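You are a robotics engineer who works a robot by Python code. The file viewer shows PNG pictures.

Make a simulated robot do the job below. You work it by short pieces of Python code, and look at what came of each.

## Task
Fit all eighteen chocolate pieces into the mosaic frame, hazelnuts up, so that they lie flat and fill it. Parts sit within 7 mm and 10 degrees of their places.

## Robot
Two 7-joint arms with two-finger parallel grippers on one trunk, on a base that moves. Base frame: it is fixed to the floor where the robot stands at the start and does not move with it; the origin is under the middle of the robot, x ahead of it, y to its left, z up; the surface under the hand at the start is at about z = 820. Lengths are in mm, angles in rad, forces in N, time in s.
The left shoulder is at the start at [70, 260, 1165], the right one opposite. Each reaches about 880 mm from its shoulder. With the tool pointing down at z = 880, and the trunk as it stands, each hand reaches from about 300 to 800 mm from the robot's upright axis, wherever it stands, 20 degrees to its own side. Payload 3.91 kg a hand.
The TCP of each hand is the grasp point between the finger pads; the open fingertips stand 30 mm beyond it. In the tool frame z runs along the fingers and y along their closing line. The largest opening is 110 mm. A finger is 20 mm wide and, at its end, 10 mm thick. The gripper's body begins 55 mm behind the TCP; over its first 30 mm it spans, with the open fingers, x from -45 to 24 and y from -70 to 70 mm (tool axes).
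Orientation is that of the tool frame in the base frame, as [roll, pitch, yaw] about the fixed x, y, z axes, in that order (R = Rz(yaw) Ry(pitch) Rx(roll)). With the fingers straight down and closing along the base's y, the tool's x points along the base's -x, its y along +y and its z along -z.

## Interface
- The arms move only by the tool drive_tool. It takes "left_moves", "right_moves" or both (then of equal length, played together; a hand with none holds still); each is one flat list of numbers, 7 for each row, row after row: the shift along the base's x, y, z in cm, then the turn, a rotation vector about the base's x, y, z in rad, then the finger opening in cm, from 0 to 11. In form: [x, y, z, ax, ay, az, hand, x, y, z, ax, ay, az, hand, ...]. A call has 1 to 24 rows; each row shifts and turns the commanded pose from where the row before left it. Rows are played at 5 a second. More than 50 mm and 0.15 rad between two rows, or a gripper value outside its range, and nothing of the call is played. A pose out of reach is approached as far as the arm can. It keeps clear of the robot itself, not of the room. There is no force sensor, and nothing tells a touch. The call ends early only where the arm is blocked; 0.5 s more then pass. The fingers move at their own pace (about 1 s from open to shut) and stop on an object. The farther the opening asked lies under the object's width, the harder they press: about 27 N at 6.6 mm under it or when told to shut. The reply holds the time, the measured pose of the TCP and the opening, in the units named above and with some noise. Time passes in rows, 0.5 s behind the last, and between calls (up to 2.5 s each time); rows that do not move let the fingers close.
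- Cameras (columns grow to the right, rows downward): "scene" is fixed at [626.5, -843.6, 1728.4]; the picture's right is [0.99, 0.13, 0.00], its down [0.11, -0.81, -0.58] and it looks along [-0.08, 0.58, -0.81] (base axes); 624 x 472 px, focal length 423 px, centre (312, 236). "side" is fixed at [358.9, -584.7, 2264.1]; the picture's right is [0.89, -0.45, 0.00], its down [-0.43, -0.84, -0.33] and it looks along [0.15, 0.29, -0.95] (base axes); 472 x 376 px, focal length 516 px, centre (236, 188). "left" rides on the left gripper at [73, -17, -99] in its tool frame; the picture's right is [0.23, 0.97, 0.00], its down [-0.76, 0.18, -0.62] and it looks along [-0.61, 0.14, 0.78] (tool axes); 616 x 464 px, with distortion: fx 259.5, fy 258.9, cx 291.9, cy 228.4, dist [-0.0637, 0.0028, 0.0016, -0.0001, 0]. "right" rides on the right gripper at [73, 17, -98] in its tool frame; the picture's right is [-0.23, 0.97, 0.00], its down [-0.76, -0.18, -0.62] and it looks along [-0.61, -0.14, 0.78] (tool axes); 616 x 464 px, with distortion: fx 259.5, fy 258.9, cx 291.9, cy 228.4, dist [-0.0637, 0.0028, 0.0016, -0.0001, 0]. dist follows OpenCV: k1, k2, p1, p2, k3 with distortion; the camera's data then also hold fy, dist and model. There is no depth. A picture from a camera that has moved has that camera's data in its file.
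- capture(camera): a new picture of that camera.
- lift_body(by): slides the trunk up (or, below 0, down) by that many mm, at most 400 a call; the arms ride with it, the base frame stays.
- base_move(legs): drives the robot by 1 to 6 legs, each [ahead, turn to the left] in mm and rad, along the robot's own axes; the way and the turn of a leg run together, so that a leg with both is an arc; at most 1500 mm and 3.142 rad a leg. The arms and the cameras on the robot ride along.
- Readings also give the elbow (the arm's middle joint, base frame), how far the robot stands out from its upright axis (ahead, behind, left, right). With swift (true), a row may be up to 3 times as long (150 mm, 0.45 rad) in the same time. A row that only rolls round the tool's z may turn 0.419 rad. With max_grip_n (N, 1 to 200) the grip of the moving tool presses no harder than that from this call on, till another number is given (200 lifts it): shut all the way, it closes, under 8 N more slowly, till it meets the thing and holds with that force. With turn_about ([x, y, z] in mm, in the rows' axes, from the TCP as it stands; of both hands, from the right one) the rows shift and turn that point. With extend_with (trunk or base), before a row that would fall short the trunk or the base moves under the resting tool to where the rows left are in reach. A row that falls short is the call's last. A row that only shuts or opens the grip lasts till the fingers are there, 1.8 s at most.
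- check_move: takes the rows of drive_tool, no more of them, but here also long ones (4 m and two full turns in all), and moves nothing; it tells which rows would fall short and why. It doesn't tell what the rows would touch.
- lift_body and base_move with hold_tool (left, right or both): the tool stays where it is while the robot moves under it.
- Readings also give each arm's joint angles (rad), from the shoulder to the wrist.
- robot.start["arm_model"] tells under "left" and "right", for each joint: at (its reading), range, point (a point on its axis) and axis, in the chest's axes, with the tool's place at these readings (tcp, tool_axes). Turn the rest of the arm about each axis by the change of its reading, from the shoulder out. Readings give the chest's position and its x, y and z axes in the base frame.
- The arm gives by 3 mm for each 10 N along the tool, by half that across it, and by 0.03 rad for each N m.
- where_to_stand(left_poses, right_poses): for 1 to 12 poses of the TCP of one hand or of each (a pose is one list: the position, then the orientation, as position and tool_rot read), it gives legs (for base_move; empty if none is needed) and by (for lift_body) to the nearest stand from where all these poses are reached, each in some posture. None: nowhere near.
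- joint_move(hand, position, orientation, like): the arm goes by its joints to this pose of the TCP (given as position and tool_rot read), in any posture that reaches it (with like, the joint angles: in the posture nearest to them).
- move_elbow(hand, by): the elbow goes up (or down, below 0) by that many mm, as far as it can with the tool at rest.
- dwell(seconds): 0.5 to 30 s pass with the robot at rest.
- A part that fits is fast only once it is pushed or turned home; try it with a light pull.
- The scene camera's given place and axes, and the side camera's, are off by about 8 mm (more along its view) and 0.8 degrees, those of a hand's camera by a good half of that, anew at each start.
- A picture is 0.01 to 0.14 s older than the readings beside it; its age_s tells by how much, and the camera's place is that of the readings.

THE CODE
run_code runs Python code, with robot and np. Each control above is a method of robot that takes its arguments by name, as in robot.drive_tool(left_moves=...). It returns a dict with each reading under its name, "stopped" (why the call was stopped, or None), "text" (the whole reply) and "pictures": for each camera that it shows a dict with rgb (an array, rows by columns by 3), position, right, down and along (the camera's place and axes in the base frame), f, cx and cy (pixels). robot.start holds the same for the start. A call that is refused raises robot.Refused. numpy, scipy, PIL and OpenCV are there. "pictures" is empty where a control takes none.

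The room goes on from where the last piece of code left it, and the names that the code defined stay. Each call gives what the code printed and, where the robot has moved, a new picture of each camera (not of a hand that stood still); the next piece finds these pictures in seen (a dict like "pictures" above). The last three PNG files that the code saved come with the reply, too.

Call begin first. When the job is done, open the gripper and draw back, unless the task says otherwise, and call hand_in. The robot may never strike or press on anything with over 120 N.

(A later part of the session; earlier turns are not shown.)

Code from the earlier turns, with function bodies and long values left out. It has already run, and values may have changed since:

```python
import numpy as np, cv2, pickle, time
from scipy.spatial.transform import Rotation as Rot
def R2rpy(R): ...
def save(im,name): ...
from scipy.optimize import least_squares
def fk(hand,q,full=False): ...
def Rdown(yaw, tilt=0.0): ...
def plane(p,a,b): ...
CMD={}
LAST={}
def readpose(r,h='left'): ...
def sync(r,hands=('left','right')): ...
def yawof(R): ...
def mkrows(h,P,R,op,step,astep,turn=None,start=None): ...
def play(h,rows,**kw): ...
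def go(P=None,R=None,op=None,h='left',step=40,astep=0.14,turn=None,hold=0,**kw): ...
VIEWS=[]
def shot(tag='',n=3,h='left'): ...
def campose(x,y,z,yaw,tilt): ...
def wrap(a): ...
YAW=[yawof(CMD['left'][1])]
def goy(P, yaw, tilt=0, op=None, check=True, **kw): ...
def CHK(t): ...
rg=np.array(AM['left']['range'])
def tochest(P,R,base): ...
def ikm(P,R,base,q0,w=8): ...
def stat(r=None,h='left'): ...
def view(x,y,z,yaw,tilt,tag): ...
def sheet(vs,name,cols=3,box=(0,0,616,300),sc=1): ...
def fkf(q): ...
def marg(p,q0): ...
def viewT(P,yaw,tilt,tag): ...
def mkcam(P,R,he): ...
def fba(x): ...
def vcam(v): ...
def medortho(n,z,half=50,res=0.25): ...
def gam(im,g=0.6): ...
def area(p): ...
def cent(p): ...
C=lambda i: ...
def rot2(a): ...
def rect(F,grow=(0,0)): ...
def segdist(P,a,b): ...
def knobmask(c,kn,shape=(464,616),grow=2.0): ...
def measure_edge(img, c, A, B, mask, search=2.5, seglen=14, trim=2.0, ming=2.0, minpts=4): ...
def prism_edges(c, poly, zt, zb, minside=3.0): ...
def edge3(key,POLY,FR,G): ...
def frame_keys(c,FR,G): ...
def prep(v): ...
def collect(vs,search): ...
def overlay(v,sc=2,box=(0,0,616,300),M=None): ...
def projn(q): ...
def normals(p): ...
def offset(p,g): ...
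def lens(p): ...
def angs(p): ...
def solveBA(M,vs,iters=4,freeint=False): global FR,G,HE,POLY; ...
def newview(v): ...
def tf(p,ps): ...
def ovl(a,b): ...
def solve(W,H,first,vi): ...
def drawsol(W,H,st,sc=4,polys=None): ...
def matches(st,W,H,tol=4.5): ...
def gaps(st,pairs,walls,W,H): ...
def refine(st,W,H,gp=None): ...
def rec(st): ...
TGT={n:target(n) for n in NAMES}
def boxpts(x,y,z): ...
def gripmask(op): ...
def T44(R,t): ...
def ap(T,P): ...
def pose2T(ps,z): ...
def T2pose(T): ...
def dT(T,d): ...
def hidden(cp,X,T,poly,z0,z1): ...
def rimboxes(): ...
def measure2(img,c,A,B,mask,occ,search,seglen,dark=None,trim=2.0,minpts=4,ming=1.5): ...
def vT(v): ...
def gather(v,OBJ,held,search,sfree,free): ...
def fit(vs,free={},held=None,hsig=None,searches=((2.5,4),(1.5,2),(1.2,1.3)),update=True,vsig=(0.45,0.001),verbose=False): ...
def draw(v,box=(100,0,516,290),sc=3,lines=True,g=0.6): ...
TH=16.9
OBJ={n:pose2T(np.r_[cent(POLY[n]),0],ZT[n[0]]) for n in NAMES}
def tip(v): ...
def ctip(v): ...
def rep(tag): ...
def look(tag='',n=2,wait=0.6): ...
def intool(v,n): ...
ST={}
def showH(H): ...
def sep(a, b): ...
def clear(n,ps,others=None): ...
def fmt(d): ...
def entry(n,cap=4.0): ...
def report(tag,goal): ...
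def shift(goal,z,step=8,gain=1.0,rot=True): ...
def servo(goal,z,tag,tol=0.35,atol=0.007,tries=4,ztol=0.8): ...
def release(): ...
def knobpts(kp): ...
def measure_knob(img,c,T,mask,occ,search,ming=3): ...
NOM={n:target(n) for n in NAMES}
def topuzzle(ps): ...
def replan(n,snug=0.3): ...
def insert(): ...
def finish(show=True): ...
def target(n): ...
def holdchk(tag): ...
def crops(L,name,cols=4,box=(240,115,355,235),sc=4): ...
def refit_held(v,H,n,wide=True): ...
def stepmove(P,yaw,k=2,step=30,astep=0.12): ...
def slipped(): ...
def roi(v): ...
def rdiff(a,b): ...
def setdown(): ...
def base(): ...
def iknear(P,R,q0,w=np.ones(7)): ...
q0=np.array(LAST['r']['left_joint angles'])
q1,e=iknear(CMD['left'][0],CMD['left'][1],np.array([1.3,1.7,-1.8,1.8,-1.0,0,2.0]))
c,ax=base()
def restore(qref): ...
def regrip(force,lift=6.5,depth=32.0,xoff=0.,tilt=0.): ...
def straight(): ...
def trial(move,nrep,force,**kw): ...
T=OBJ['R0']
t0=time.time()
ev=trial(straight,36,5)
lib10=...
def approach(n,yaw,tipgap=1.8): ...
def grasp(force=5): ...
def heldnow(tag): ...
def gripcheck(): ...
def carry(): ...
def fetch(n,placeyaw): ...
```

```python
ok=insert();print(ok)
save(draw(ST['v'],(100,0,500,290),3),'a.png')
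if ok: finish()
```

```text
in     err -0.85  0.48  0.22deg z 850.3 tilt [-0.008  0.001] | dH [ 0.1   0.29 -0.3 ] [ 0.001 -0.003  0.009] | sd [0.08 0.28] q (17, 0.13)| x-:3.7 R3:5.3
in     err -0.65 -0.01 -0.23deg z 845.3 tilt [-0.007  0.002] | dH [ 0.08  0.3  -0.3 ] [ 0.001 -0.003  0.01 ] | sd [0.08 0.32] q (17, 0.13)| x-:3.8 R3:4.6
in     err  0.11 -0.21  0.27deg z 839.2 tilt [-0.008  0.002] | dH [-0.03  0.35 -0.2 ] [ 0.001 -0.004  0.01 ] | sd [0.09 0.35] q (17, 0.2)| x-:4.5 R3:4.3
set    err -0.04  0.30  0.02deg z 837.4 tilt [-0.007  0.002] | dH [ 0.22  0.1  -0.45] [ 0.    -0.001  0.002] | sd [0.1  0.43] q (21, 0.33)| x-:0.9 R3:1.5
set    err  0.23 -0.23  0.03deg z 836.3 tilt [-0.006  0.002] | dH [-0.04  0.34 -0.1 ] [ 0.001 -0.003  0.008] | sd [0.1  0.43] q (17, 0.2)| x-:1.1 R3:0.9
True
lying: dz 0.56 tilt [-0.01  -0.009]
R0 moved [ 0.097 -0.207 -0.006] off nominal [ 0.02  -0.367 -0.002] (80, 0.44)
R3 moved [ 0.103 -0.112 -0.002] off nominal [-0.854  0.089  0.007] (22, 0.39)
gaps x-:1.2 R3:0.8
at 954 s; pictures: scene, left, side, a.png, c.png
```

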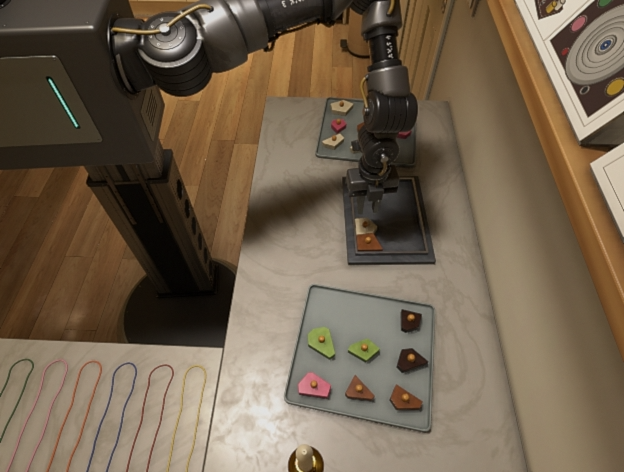

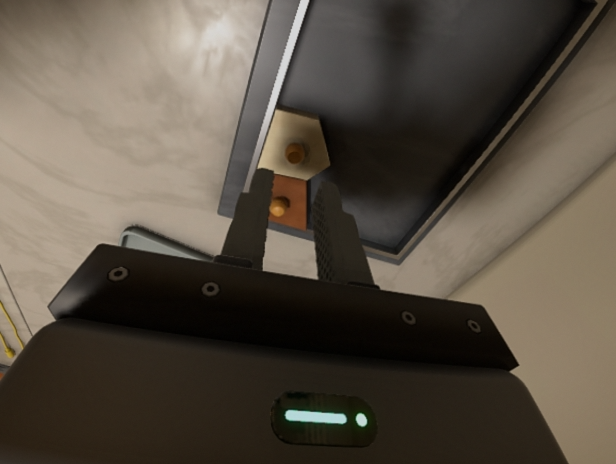

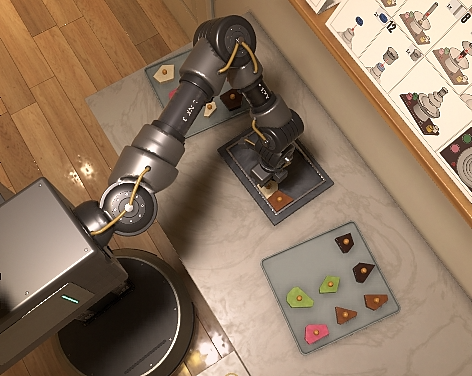

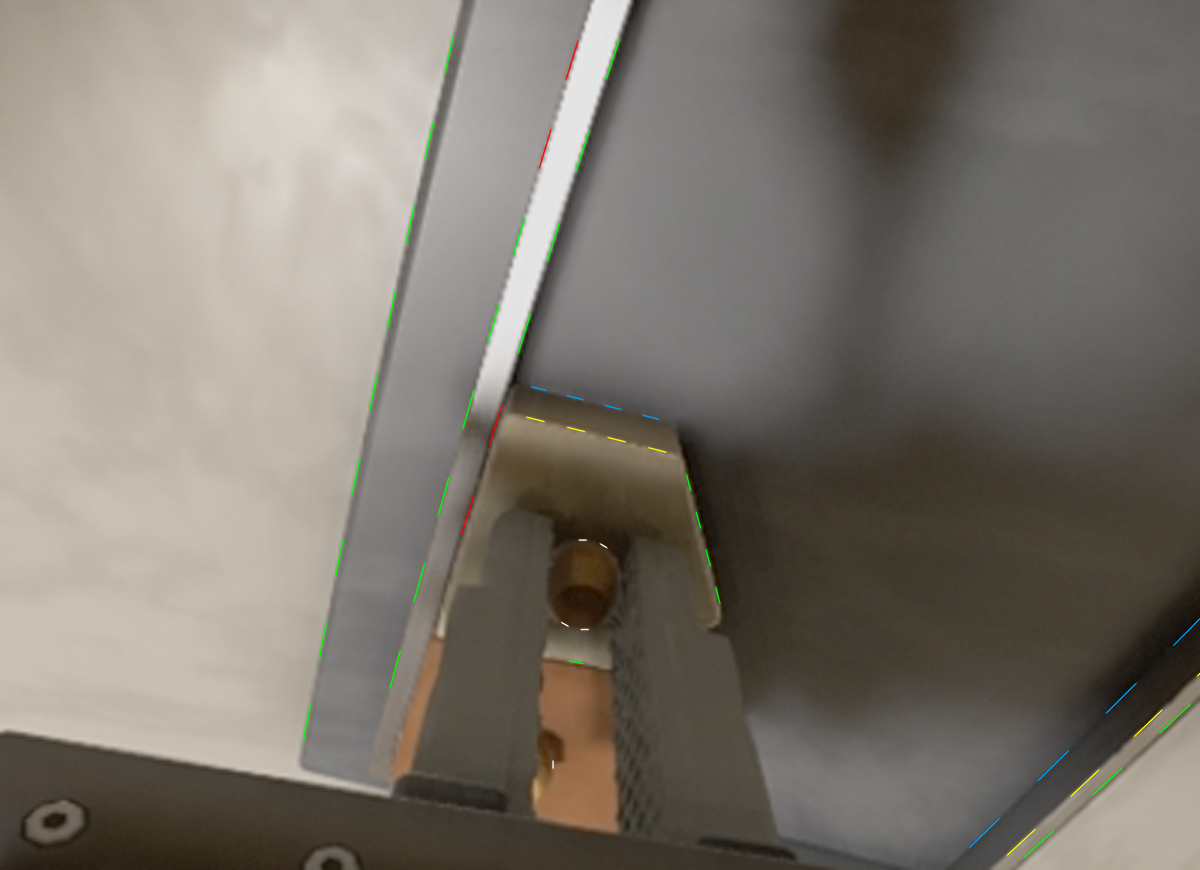

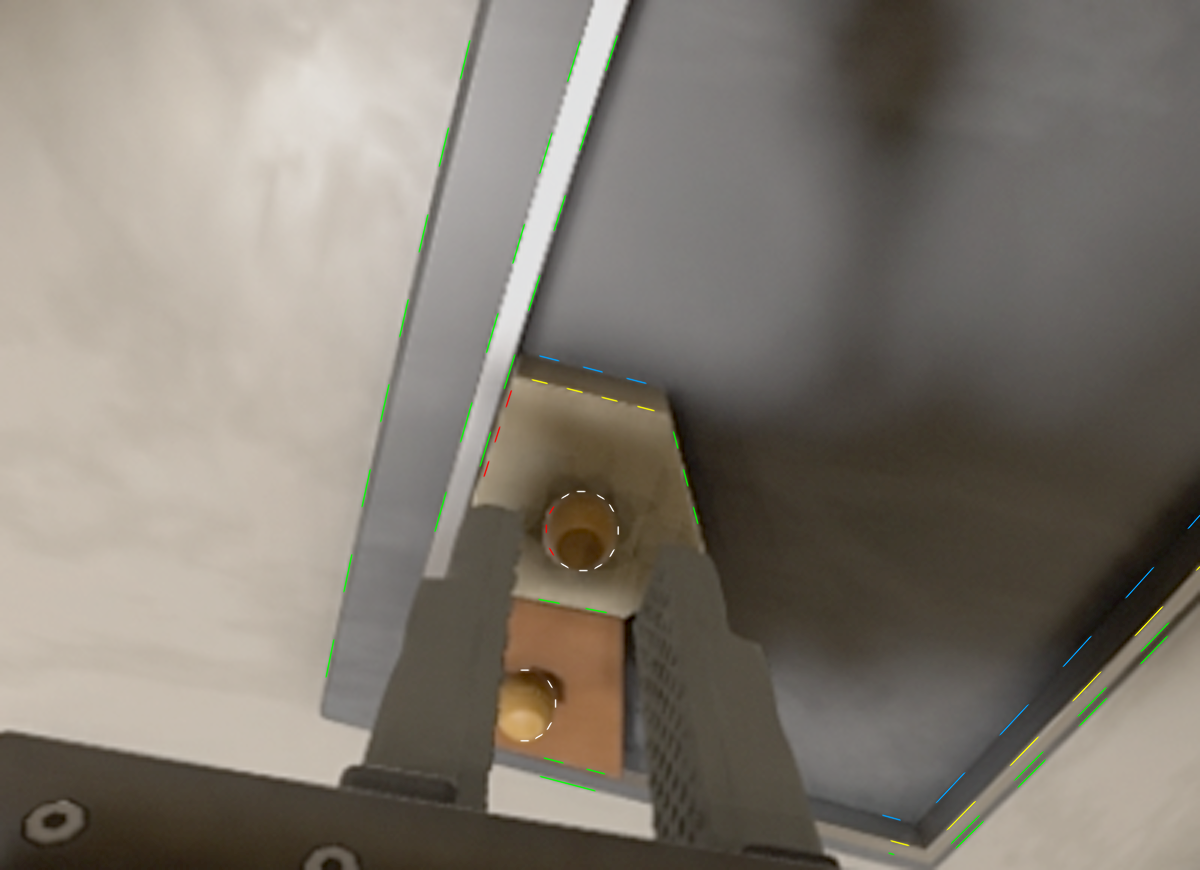

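```python
def do(n,yaw):
    ok=fetch(n,yaw)
    if not ok: print('hover not settled');save(draw(ST['v'],(100,0,500,290),3),'a.png');return
    ok=insert()
    if ok: finish()
    else: print('not settled');save(draw(ST['v'],(100,0,500,290),3),'a.png')
    stat()
do('R8',-0.4)
```

```text
target-nominal [-0.161 -0.654 -0.   ] x-:1.0 R0:1.2
pre err [ 0.38  0.84 -0.88] piece moved [0.17 0.27] (33, 0.35)
nut foot in tool [ 0.11  1.12 32.02] (27, 0.67)
nut foot in tool [-0.81  0.52 31.95] (28, 0.63)
in hand: op 14.6 foot [-0.87  0.55 31.62] tilt [-0.001 -0.005] change [-0.372  0.027 -0.069 -0.001 -0.001 -0.002] sd [0.105 0.089 0.166 0.003 0.003 0.004] (38, 0.34) bottom z 830.8
entry offset [2.86  4.303 0.003] x-:4.6 R0:4.6
high   err -0.59  0.49 -0.07deg z 878.7 tilt [-0.001 -0.001] | dH [0.01 0.01 0.08] [-0.     0.001  0.001] | sd [0.08 0.11] q (16, 0.31)| x-:4.0 R0:5.2
grip check: nut shift [-0.02  0.01  0.12] score 12
hover  err  0.11 -1.35 -0.06deg z 855.4 tilt [-0.001 -0.001] | dH [-0.03 -0.07  0.12] [-0.001  0.002  0.005] | sd [0.07 0.11] q (17, 0.31)| x-:4.4 R0:3.2
hover  err  0.09  0.72 -0.03deg z 856.1 tilt [-0.001 -0.002] | dH [-0.01 -0.06  0.11] [-0.001  0.002  0.005] | sd [0.07 0.11] q (17, 0.25)| x-:4.7 R0:5.2
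in     err  0.45 -0.49 -0.03deg z 851.2 tilt [-0.002 -0.001] | dH [-0.05 -0.06  0.15] [-0.001  0.002  0.006] | sd [0.06 0.11] q (18, 0.29)| x-:4.9 R0:4.0
in     err -0.35  0.15 -0.04deg z 844.5 tilt [-0.001 -0.002] | dH [-0.13 -0.03  0.21] [-0.001  0.001  0.007] | sd [0.06 0.1 ] q (18, 0.29)| x-:4.2 R0:4.8
in     err -0.17  0.03 -0.01deg z 840.1 tilt [-0.001 -0.001] | dH [-0.15 -0.07  0.18] [-0.002 -0.     0.009] | sd [0.06 0.1 ] q (18, 0.26)| x-:4.4 R0:4.6
set    err -0.64  0.33  0.13deg z 836.8 tilt [-0.001 -0.002] | dH [ 0.01 -0.19  0.19] [-0.002  0.002  0.016] | sd [0.06 0.1 ] q (12, 0.38)| x-:0.5 R0:1.6
set    err  0.19 -0.58  0.15deg z 837.1 tilt [-0.001 -0.002] | dH [ 0.11 -0.34 -0.22] [-0.001  0.001  0.009] | sd [0.06 0.11] q (12, 0.54)| x-:1.2 R0:0.5
set    err  0.14 -0.58  0.13deg z 836.3 tilt [-0.    -0.001] | dH [ 0.02 -0.16  0.13] [-0.001  0.001  0.011] | sd [0.06 0.11] q (10, 0.34)| x-:1.1 R0:0.5
set    err  0.11  0.27  0.14deg z 836.3 tilt [-0.    -0.001] | dH [ 0.03 -0.17  0.15] [-0.001  0.001  0.012] | sd [0.06 0.11] q (11, 0.36)| x-:1.2 R0:1.3
lying: dz 1.13 tilt [-0.003 -0.02 ]
R8 moved [ 0.198 -0.586 -0.008] off nominal [ 0.146 -0.969 -0.006] (66, 0.48)
R0 moved [-0.17  -0.314  0.   ] off nominal [-0.15  -0.681 -0.002] (44, 0.28)
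gaps x-:1.1 R0:1.1
P [ 649.4 -137.4  946.2] err [ 0.  -0.   1.2] aerr [-0.0065  0.0017 -0.0036] op 25.3 q [ 1.02  2.12 -2.07  2.08 -0.56 -0.14  2.32] elb [606.3, -16.9, 1409.6] cz 1331.9
at 988 s; pictures: scene, left, side, b.png, c.png
```

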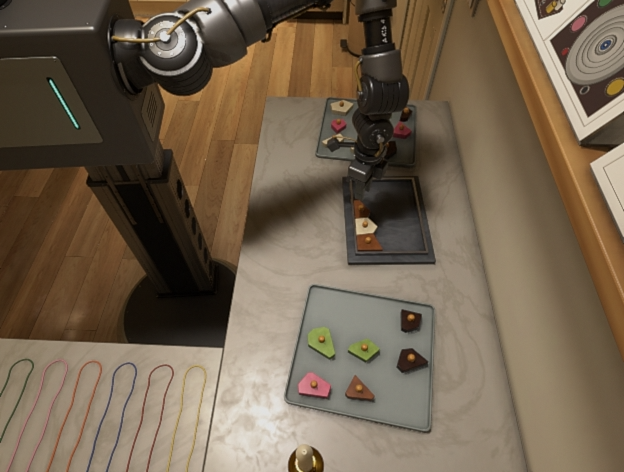

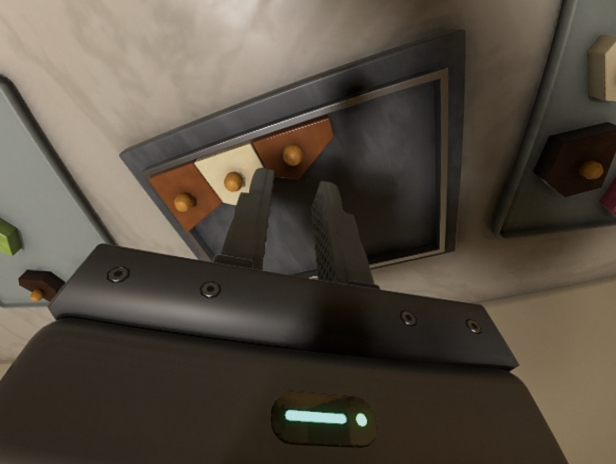

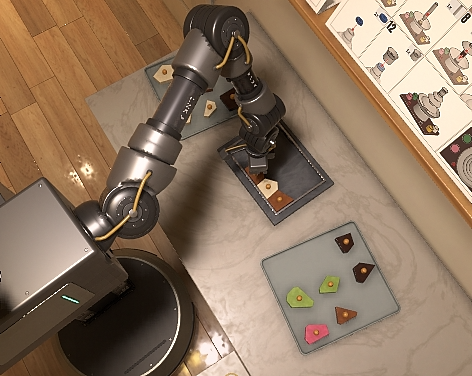

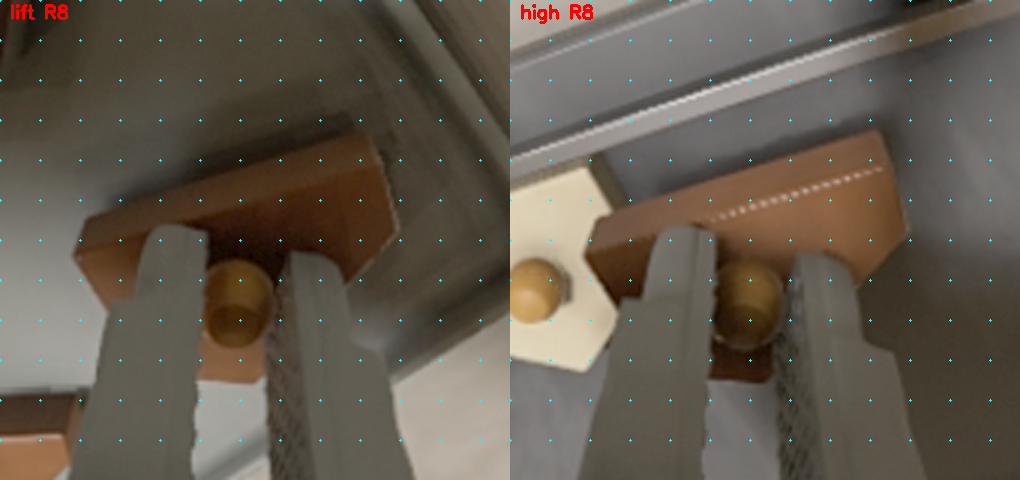

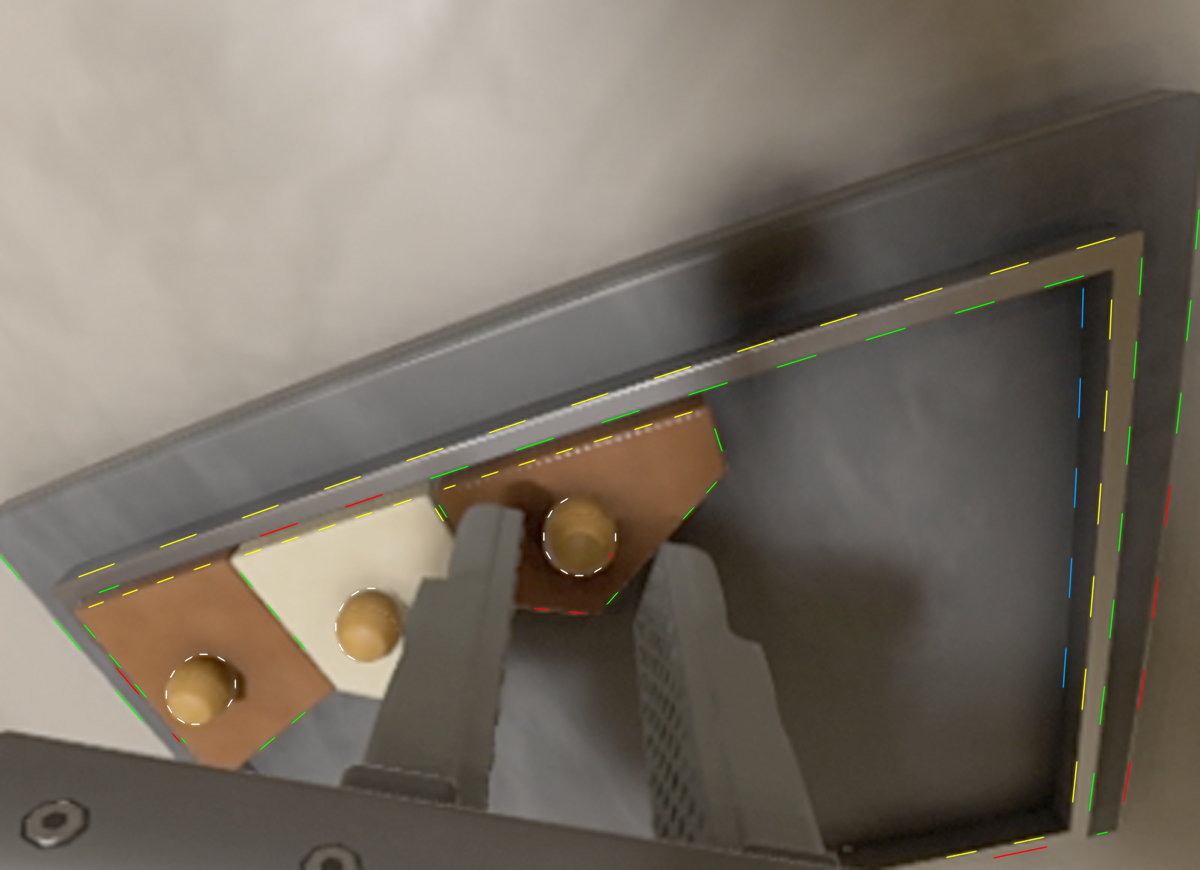

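```python
do('R1',-1.55)
```

```text
target-nominal [-0.569 -0.615  0.004] y-:0.9 R3:1.4 R0:1.0
pre err [ 1.74  1.62 -1.11] piece moved [-0.07 -0.17] (33, 0.28)
nut foot in tool [ 0.01 -1.91 32.42] (33, 0.43)
nut foot in tool [ 0.01  0.3  31.08] (32, 0.4)
nut foot in tool [ 0.23  0.28 31.96] (32, 0.41)
in hand: op 14.6 foot [ 0.18  0.36 31.73] tilt [ 0.004 -0.004] change [ 0.028 -0.171 -0.279  0.    -0.001  0.004] sd [0.084 0.076 0.16  0.003 0.003 0.006] (46, 0.24) bottom z 830.7
entry offset [ 5.384  4.246 -0.007] y-:4.3 R0:4.3
high   err -0.51  1.05  0.19deg z 878.0 tilt [-0.     0.005] | dH [ 0.2  -0.07 -0.01] [ 0.001 -0.002  0.   ] | sd [0.1  0.11] q (20, 0.5)| y-:5.4 R0:3.4
grip check: nut shift [ 0.28 -0.05 -0.07] score 12
hover  err -0.47 -0.03  0.11deg z 856.7 tilt [0.001 0.004] | dH [ 0.25  0.05 -0.4 ] [ 0.001 -0.002  0.005] | sd [0.08 0.08] q (20, 0.56)| y-:4.4 R0:3.9
in     err -1.10 -0.51  0.13deg z 850.3 tilt [0.    0.005] | dH [ 0.26  0.08 -0.36] [ 0.    -0.002  0.005] | sd [0.07 0.08] q (20, 0.56)| y-:4.0 R0:3.5
in     err  1.09 -0.05  0.14deg z 845.0 tilt [0.    0.005] | dH [ 0.28  0.06 -0.44] [-0.    -0.003  0.003] | sd [0.07 0.07] q (21, 0.62)| y-:4.1 R0:5.3
in     err  0.12  0.28  0.13deg z 838.7 tilt [0.001 0.005] | dH [ 0.3   0.04 -0.42] [ 0.001 -0.003  0.001] | sd [0.06 0.07] q (23, 0.52)| y-:4.6 R0:4.3
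set    err  0.59  0.06 -0.30deg z 837.4 tilt [0.001 0.005] | dH [0.05 0.26 0.07] [ 0.001 -0.003  0.011] | sd [0.06 0.07] q (21, 0.47)| y-:0.9 R3:1.8 R0:1.6
set    err -0.27 -0.04  0.18deg z 837.0 tilt [0.    0.005] | dH [ 0.07  0.23 -0.03] [ 0.001 -0.003  0.008] | sd [0.06 0.06] q (21, 0.37)| y-:0.9 R3:1.3 R0:0.8
lying: dz 0.91 tilt [-0.017  0.002]
R1 moved [ 0.352 -0.146 -0.013] off nominal [-0.488 -0.804 -0.006] (91, 0.5)
R3 moved [-0.173 -0.101 -0.004] off nominal [-1.027 -0.012  0.003] (49, 0.19)
R0 moved [-0.056 -0.154 -0.003] off nominal [-0.207 -0.836 -0.005] (108, 0.23)
gaps y-:0.7 R3:1.4 R0:1.3
P [ 716.9 -215.9  944.1] err [-1.  -0.3 -0.9] aerr [-0.0011  0.0026 -0.0011] op 25.4 q [ 0.95  1.93 -1.81  1.87 -0.72 -0.01  1.29] elb [646.4, -80.3, 1386.4] cz 1331.7
at 1019 s; pictures: scene, left, side, b.png, c.png
```

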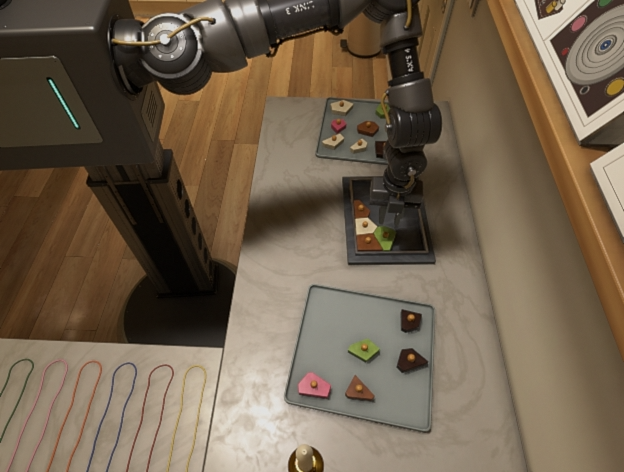

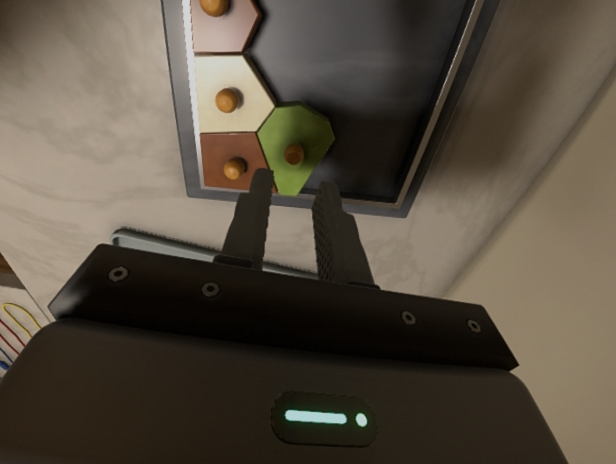

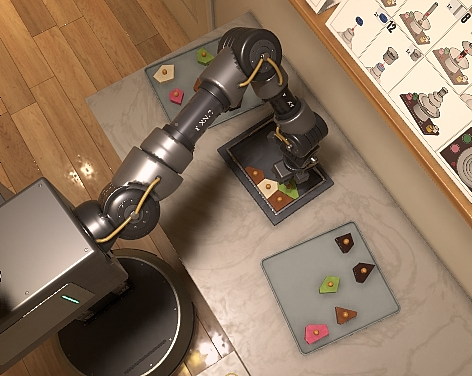

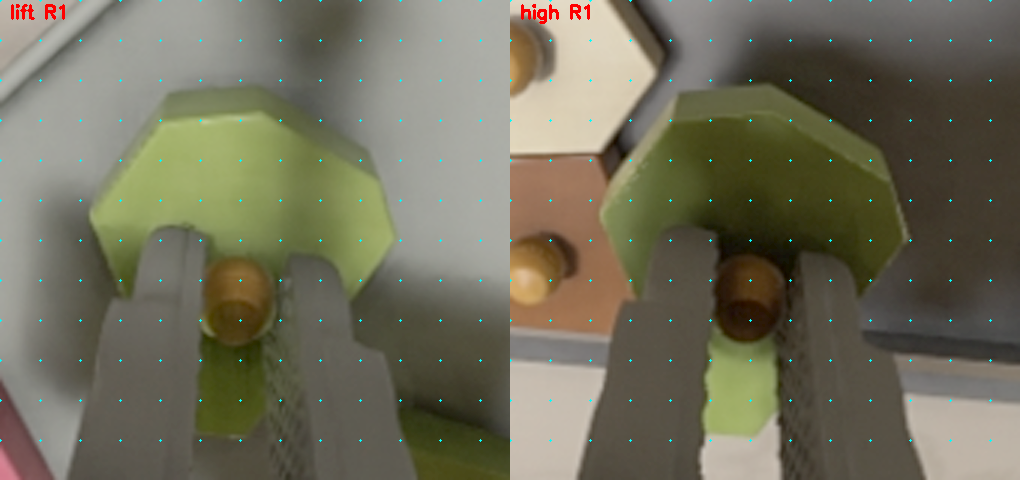

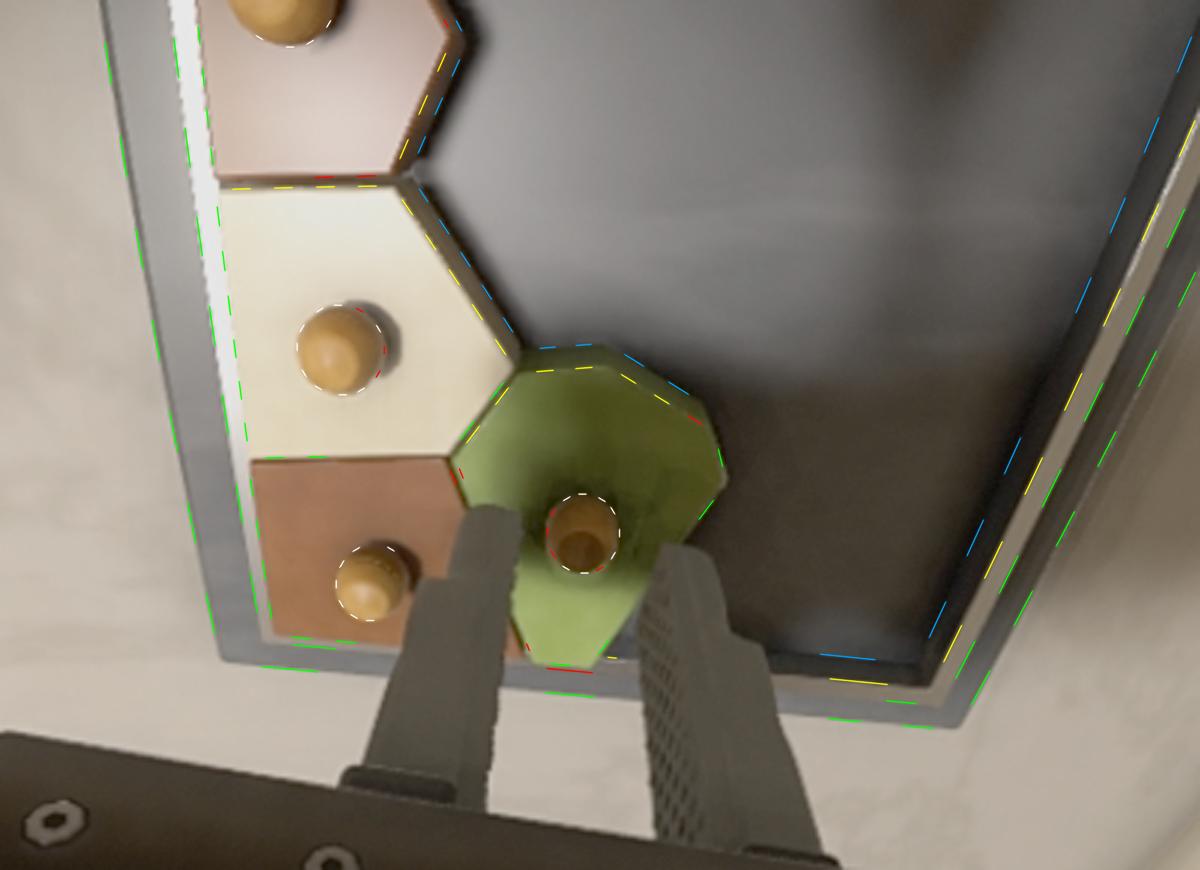

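```python
do('R7',-0.6)
```

```text
target-nominal [-0.318 -1.056 -0.004] R0:1.3 R8:1.2 R1:1.6
pre err [ 1.92  0.   -1.89] piece moved [-0.22  0.31] (28, 0.47)
nut foot in tool [ 0.14  0.45 31.55] (30, 0.5)
in hand: op 14.1 foot [-0.33  0.27 31.49] tilt [-0.002  0.   ] change [-0.326 -0.199 -0.015 -0.001  0.001  0.004] sd [0.104 0.11  0.184 0.003 0.003 0.005] (36, 0.43) bottom z 830.4
entry offset [ 4.514  4.434 -0.002] R8:4.4 R1:4.4
high   err  0.52 -0.07 -0.06deg z 877.5 tilt [ 0.    -0.004] | dH [-0.08  0.04 -0.11] [ 0.001  0.003 -0.002] | sd [0.07 0.09] q (19, 0.44)| R8:4.9 R1:4.1
grip check: nut shift [-0.08  0.05 -0.26] score 15
hover  err  1.14  0.01 -0.02deg z 856.6 tilt [ 0.003 -0.005] | dH [ 0.01  0.02 -0.05] [ 0.002  0.003 -0.005] | sd [0.05 0.07] q (19, 0.52)| R8:5.4 R1:4.0
in     err  0.58 -0.56 -0.01deg z 851.0 tilt [ 0.003 -0.005] | dH [-0.01 -0.   -0.05] [ 0.002  0.003 -0.005] | sd [0.05 0.07] q (19, 0.48)| R8:5.1 R1:3.6
in     err -0.53 -0.48 -0.01deg z 845.3 tilt [ 0.002 -0.006] | dH [-0.19  0.06  0.04] [ 0.002  0.001 -0.008] | sd [0.05 0.06] q (16, 0.47)| R8:4.0 R1:4.1
in     err -1.17 -0.41  0.02deg z 838.9 tilt [ 0.001 -0.006] | dH [-0.12  0.17 -0.09] [ 0.001  0.001 -0.001] | sd [0.05 0.06] q (16, 0.31)| R8:3.3 R1:4.3
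set    err  0.06  0.82 -0.08deg z 837.8 tilt [ 0.001 -0.005] | dH [-0.12  0.36 -0.36] [-0.     0.001  0.006] | sd [0.04 0.06] q (17, 0.17)| R0:1.9 R8:1.1 R1:2.3
set    err  0.24 -0.20 -0.07deg z 836.5 tilt [ 0.001 -0.005] | dH [-0.15  0.36 -0.3 ] [0.    0.    0.006] | sd [0.04 0.06] q (16, 0.14)| R0:1.2 R8:1.5 R1:1.3
lying: dz -0.52 tilt [0.016 0.032]
R7 moved [ 0.318 -0.21   0.013] off nominal [ 0.236 -1.471  0.008] (74, 0.6)
R0 moved [-0.042  0.029 -0.   ] off nominal [-0.249 -0.807 -0.005] (83, 0.31)
R8 moved [-0.038 -0.014 -0.001] off nominal [ 0.108 -0.983 -0.007] (93, 0.59)
R1 moved [-0.079 -0.299  0.001] off nominal [-0.567 -1.103 -0.005] (26, 0.42)
gaps R0:1.4 R8:1.8 R1:1.4
P [ 696.9 -154.3  947.1] err [-0.6  0.5  2.1] aerr [-0.0033  0.0012 -0.0062] op 25.4 q [ 0.85  2.02 -1.94  1.93 -0.51 -0.02  2.16] elb [631.6, -59.8, 1418.0] cz 1333.2
at 1047 s; pictures: scene, left, side, b.png, c.png
```

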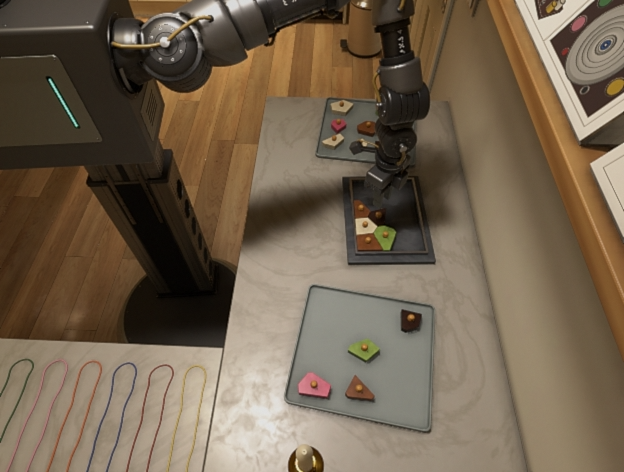

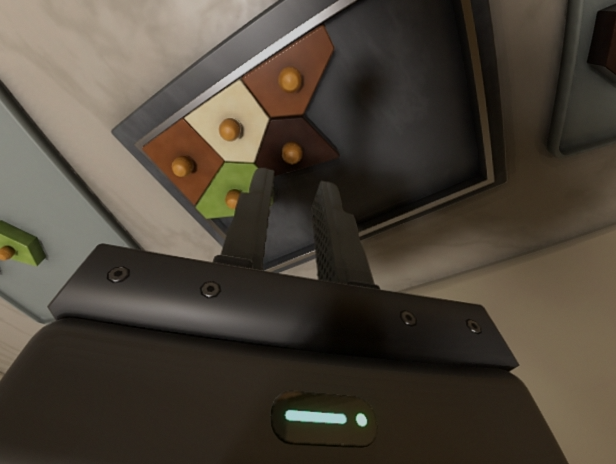

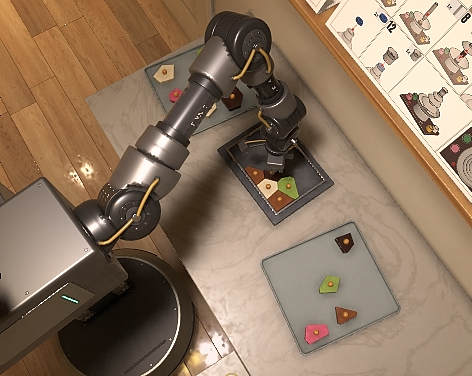

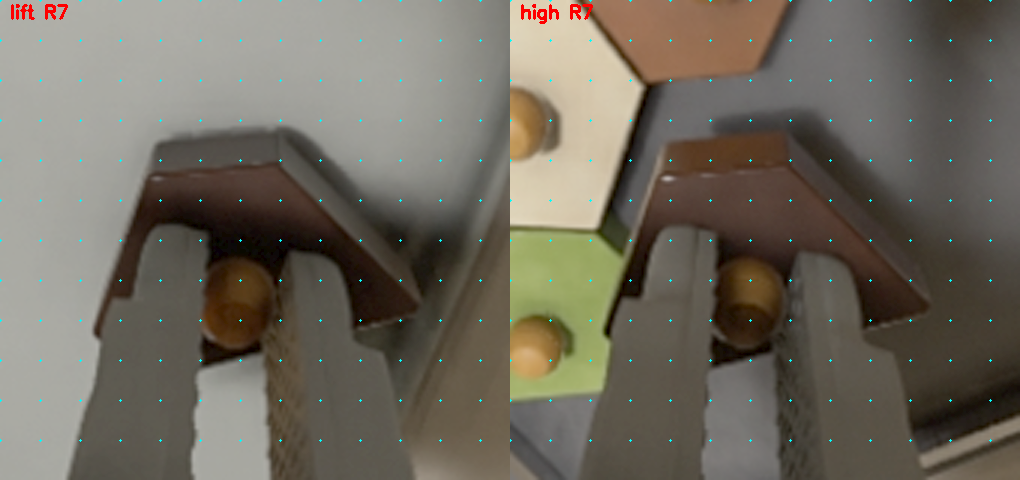

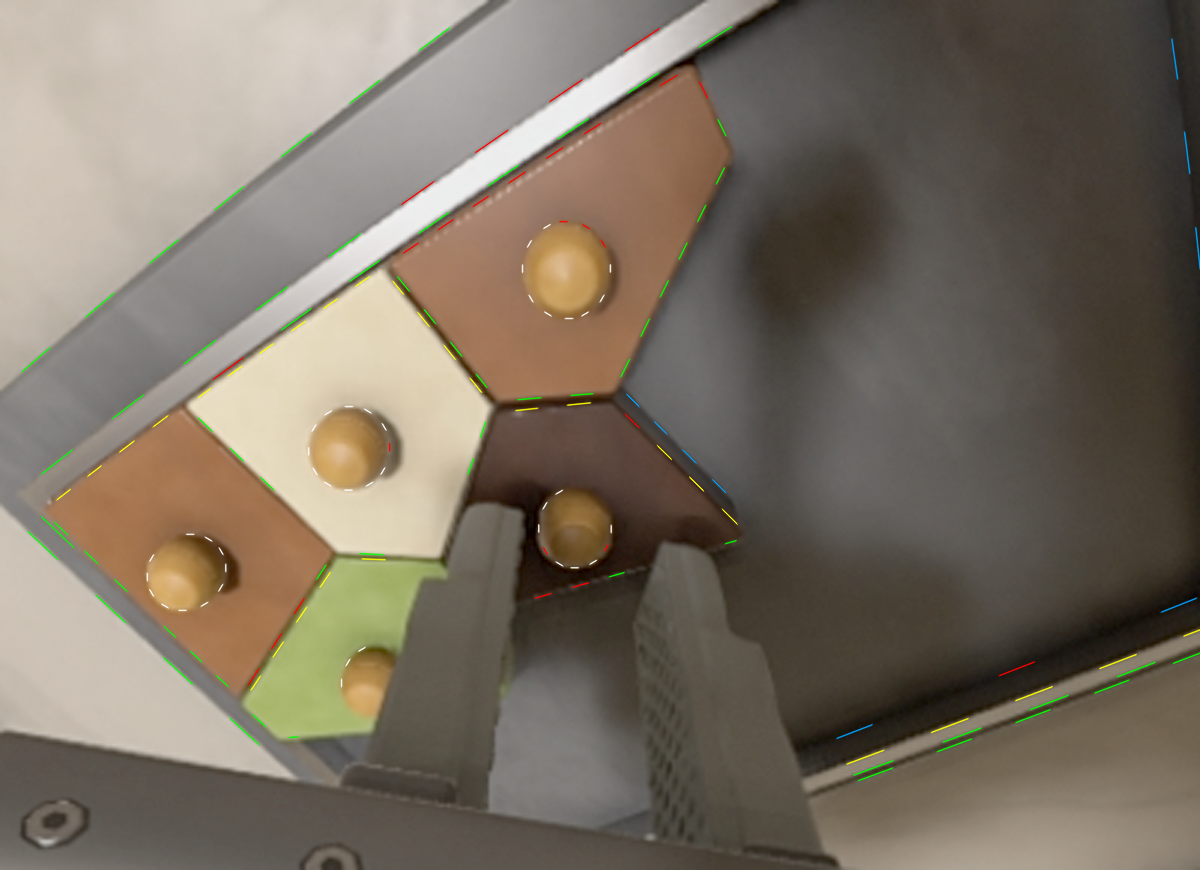

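```python
do('R4',-1.3)
```

```text
target-nominal [ 0.348 -1.487 -0.   ] R8:1.3 R7:1.3
pre err [ 2.54  0.47 -1.77] piece moved [-0.01 -0.06] (28, 0.33)
nut foot in tool [ 0.24 -0.38 32.11] (29, 0.23)
nut foot in tool [ 0.09  0.39 31.72] (29, 0.37)
in hand: op 14.3 foot [ 0.03  0.37 31.82] tilt [-0.     0.002] change [-0.12  -0.108 -0.024 -0.    -0.001 -0.006] sd [0.098 0.082 0.173 0.003 0.003 0.004] (39, 0.35) bottom z 830.6
entry offset [ 0.79   4.053 -0.   ] R8:4.7 R7:4.7
high   err  0.19  1.00  0.05deg z 877.3 tilt [0.002 0.001] | dH [ 0.21  0.1  -0.44] [ 0.    -0.005  0.002] | sd [0.1 0.1] q (21, 0.51)| R8:5.5 R7:5.5
grip check: nut shift [ 0.44  0.08 -0.7 ] score 14
hover  err -0.20 -0.31  0.06deg z 856.2 tilt [0.002 0.002] | dH [ 0.13  0.09 -0.42] [ 0.    -0.005  0.001] | sd [0.08 0.08] q (21, 0.48)| R8:4.3 R7:4.5
in     err  0.23 -0.31  0.07deg z 851.2 tilt [0.001 0.002] | dH [ 0.12  0.08 -0.42] [ 0.    -0.005 -0.   ] | sd [0.08 0.07] q (21, 0.45)| R8:4.6 R7:4.3
in     err  0.10 -0.41  0.06deg z 844.4 tilt [0.002 0.002] | dH [ 0.17 -0.01 -0.54] [ 0.    -0.006 -0.003] | sd [0.07 0.07] q (21, 0.51)| R8:4.4 R7:4.3
in     err  0.13  0.52  0.08deg z 839.0 tilt [0.002 0.001] | dH [ 0.11  0.04 -0.48] [ 0.    -0.006 -0.003] | sd [0.07 0.06] q (21, 0.47)| R8:5.1 R7:5.1
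set    err -0.13 -0.13  0.05deg z 837.3 tilt [0.002 0.002] | dH [ 0.14 -0.03 -0.52] [ 0.001 -0.005 -0.003] | sd [0.07 0.06] q (21, 0.45)| R8:1.1 R7:1.3
set    err -0.19 -0.17  0.06deg z 837.3 tilt [0.002 0.002] | dH [ 0.14 -0.03 -0.51] [ 0.001 -0.006 -0.003] | sd [0.07 0.06] q (21, 0.4)| R8:1.0 R7:1.3
set    err  0.14 -0.05  0.06deg z 836.7 tilt [0.002 0.001] | dH [ 0.15 -0.04 -0.55] [ 0.    -0.006 -0.004] | sd [0.07 0.06] q (21, 0.42)| R8:1.3 R7:1.3
lying: dz 0.93 tilt [-0.024 -0.005]
R4 moved [ 0.124 -0.183  0.006] off nominal [ 0.607 -1.72   0.006] (86, 0.53)
R8 moved [-0.689  0.037  0.001] off nominal [-0.582 -0.947 -0.005] (57, 0.53)
R7 moved [-0.045 -0.072 -0.   ] off nominal [ 0.191 -1.543  0.008] (49, 0.3)
gaps R8:1.6 R7:1.2
P [ 679.  -112.2  946.1] err [-2.   0.6  1.1] aerr [-0.0017  0.005  -0.0085] op 25.7 q [ 0.71  2.05 -2.03  1.96 -0.29 -0.01  1.41] elb [626.2, -61.1, 1437.1] cz 1331.2
at 1078 s; pictures: scene, left, side, b.png, c.png
```

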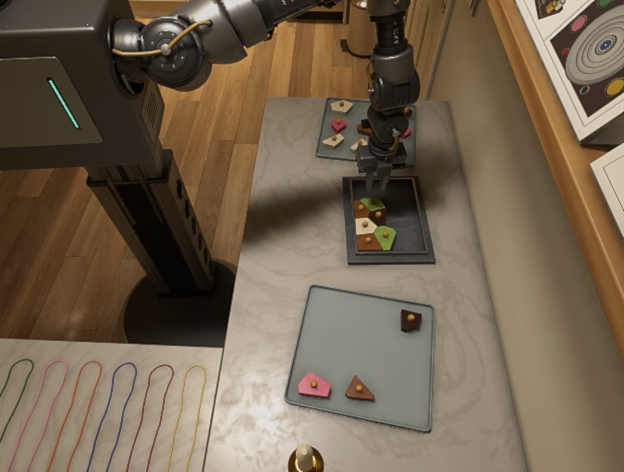

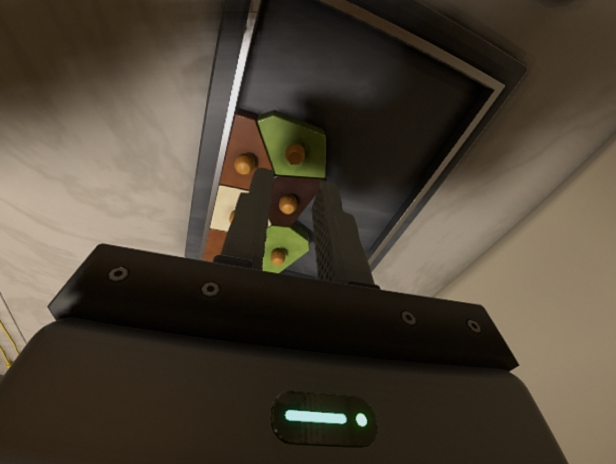

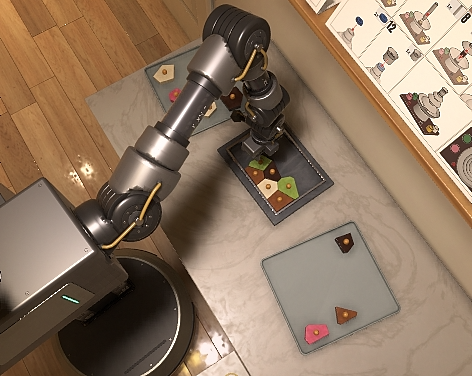

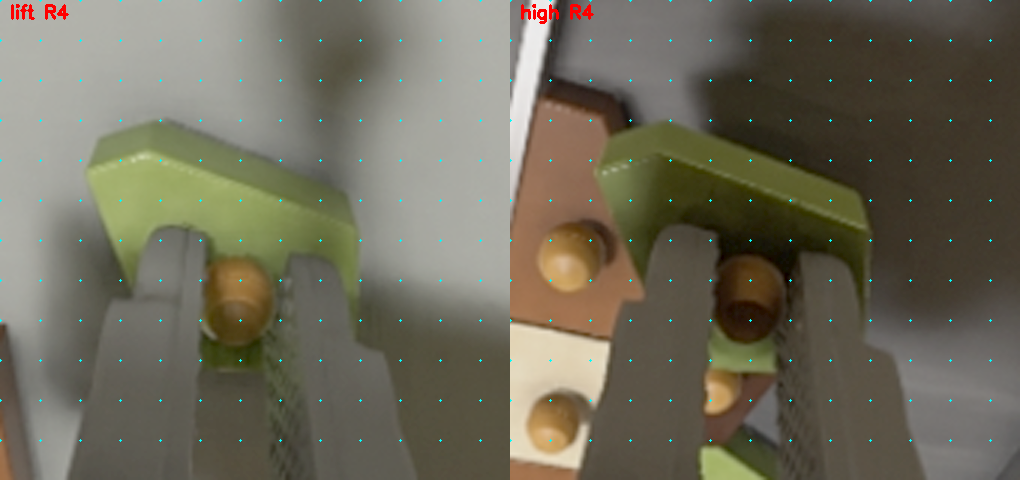

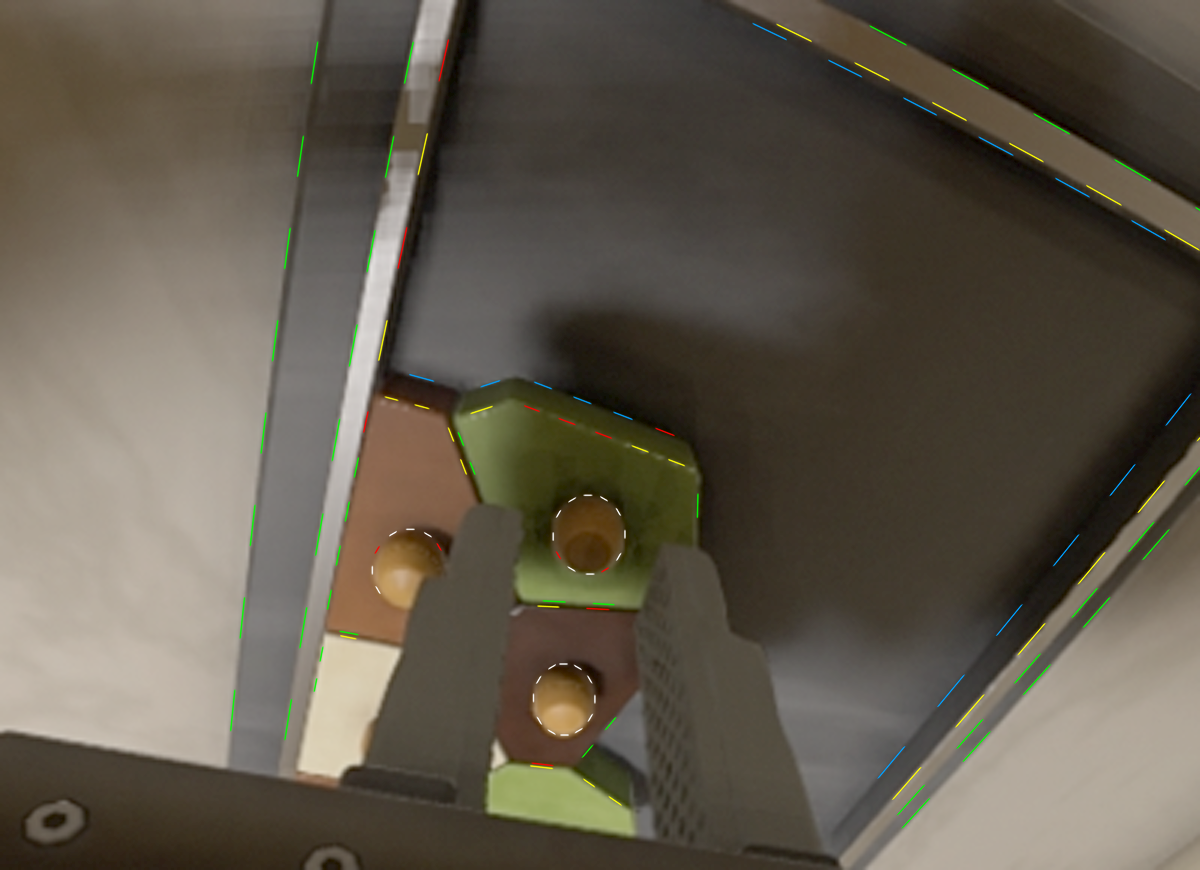

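```python
do('R2',-2.6)
```

```text
target-nominal [-0.166 -1.229  0.005] R1:1.3 R7:1.2 R4:3.7
pre err [ 1.79 -0.99 -0.15] piece moved [0.06 0.07] (30, 0.26)
nut foot in tool [ 0.65  1.66 32.58] (31, 0.38)
nut foot in tool [ 0.49  0.18 32.14] (31, 0.35)
in hand: op 14.3 foot [ 0.18  0.36 31.85] tilt [-0.003  0.   ] change [-0.182 -0.138 -0.152 -0.     0.001 -0.004] sd [0.098 0.082 0.168 0.003 0.003 0.005] (40, 0.27) bottom z 830.1
entry offset [3.44  2.525 0.004] R1:4.6 R7:4.6
high   err  0.75 -0.92  0.00deg z 877.5 tilt [-0.003 -0.003] | dH [ 0.24 -0.23  0.17] [-0.002 -0.002  0.011] | sd [0.09 0.11] q (17, 0.51)| R1:4.0 R7:5.4
grip check: nut shift [ 0.22 -0.27  0.32] score 12
hover  err  0.54  0.02 -0.03deg z 856.7 tilt [-0.003 -0.003] | dH [0.15 0.1  0.01] [-0.001 -0.003  0.008] | sd [0.07 0.09] q (18, 0.32)| R1:4.8 R7:5.2
in     err  0.48  0.88 -0.02deg z 850.6 tilt [-0.004 -0.003] | dH [ 0.14  0.09 -0.  ] [-0.001 -0.003  0.008] | sd [0.07 0.09] q (19, 0.4)| R1:5.6 R7:5.1
in     err -0.12 -0.57 -0.04deg z 845.4 tilt [-0.003 -0.002] | dH [0.15 0.11 0.02] [-0.001 -0.003  0.006] | sd [0.06 0.09] q (19, 0.32)| R1:4.1 R7:4.5
in     err  0.34  0.25 -0.05deg z 839.5 tilt [-0.003 -0.003] | dH [ 0.26 -0.06 -0.44] [ 0.    -0.004 -0.   ] | sd [0.06 0.08] q (19, 0.32)| R1:5.0 R7:5.0
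set    err -0.48  1.02  0.21deg z 836.9 tilt [-0.003 -0.003] | dH [ 0.23 -0.01 -0.3 ] [-0.    -0.003  0.002] | sd [0.06 0.08] q (19, 0.28)| R1:2.1 R7:0.8 R4:3.1
set    err -2.08 -0.64 -0.27deg z 836.7 tilt [-0.001 -0.005] | dH [ 0.23  0.01 -0.36] [ 0.    -0.004 -0.002] | sd [0.11 0.08] q (19, 0.28)| R1:0.2 R7:-1.0 R4:3.1
set    err  1.05 -0.06 -0.34deg z 837.1 tilt [-0.002 -0.004] | dH [ 0.25  0.02 -0.38] [ 0.    -0.004 -0.003] | sd [0.06 0.08] q (19, 0.31)| R1:1.6 R7:2.1 R4:5.0
set    err  0.18 -0.25  0.21deg z 836.8 tilt [-0.003 -0.003] | dH [ 0.24  0.02 -0.37] [ 0.    -0.004 -0.002] | sd [0.06 0.08] q (19, 0.29)| R1:1.1 R7:1.5 R4:3.8
lying: dz 0.69 tilt [-0.003  0.018]
R2 moved [ 0.092 -0.093 -0.006] off nominal [ 0.102 -1.572  0.002] (84, 0.39)
R1 moved [-0.108  0.041  0.001] off nominal [-0.675 -1.062 -0.004] (14, 0.58)
R7 moved [-0.115 -0.385 -0.002] off nominal [ 0.075 -1.928  0.006] (24, 0.94)
R4 moved [-0.153 -0.026 -0.008] off nominal [ 0.455 -1.746 -0.001] (91, 0.27)
gaps R1:1.1 R7:1.6 R4:4.3
P [ 734.1 -154.3  945.5] err [-0.8 -1.6  0.5] aerr [ 0.0015  0.0025 -0.0075] op 25.2 q [ 0.93  2.   -1.95  1.78 -0.58  0.07  0.12] elb [638.3, -62.0, 1405.0] cz 1335.6
at 1111 s; pictures: scene, left, side, b.png, c.png
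```

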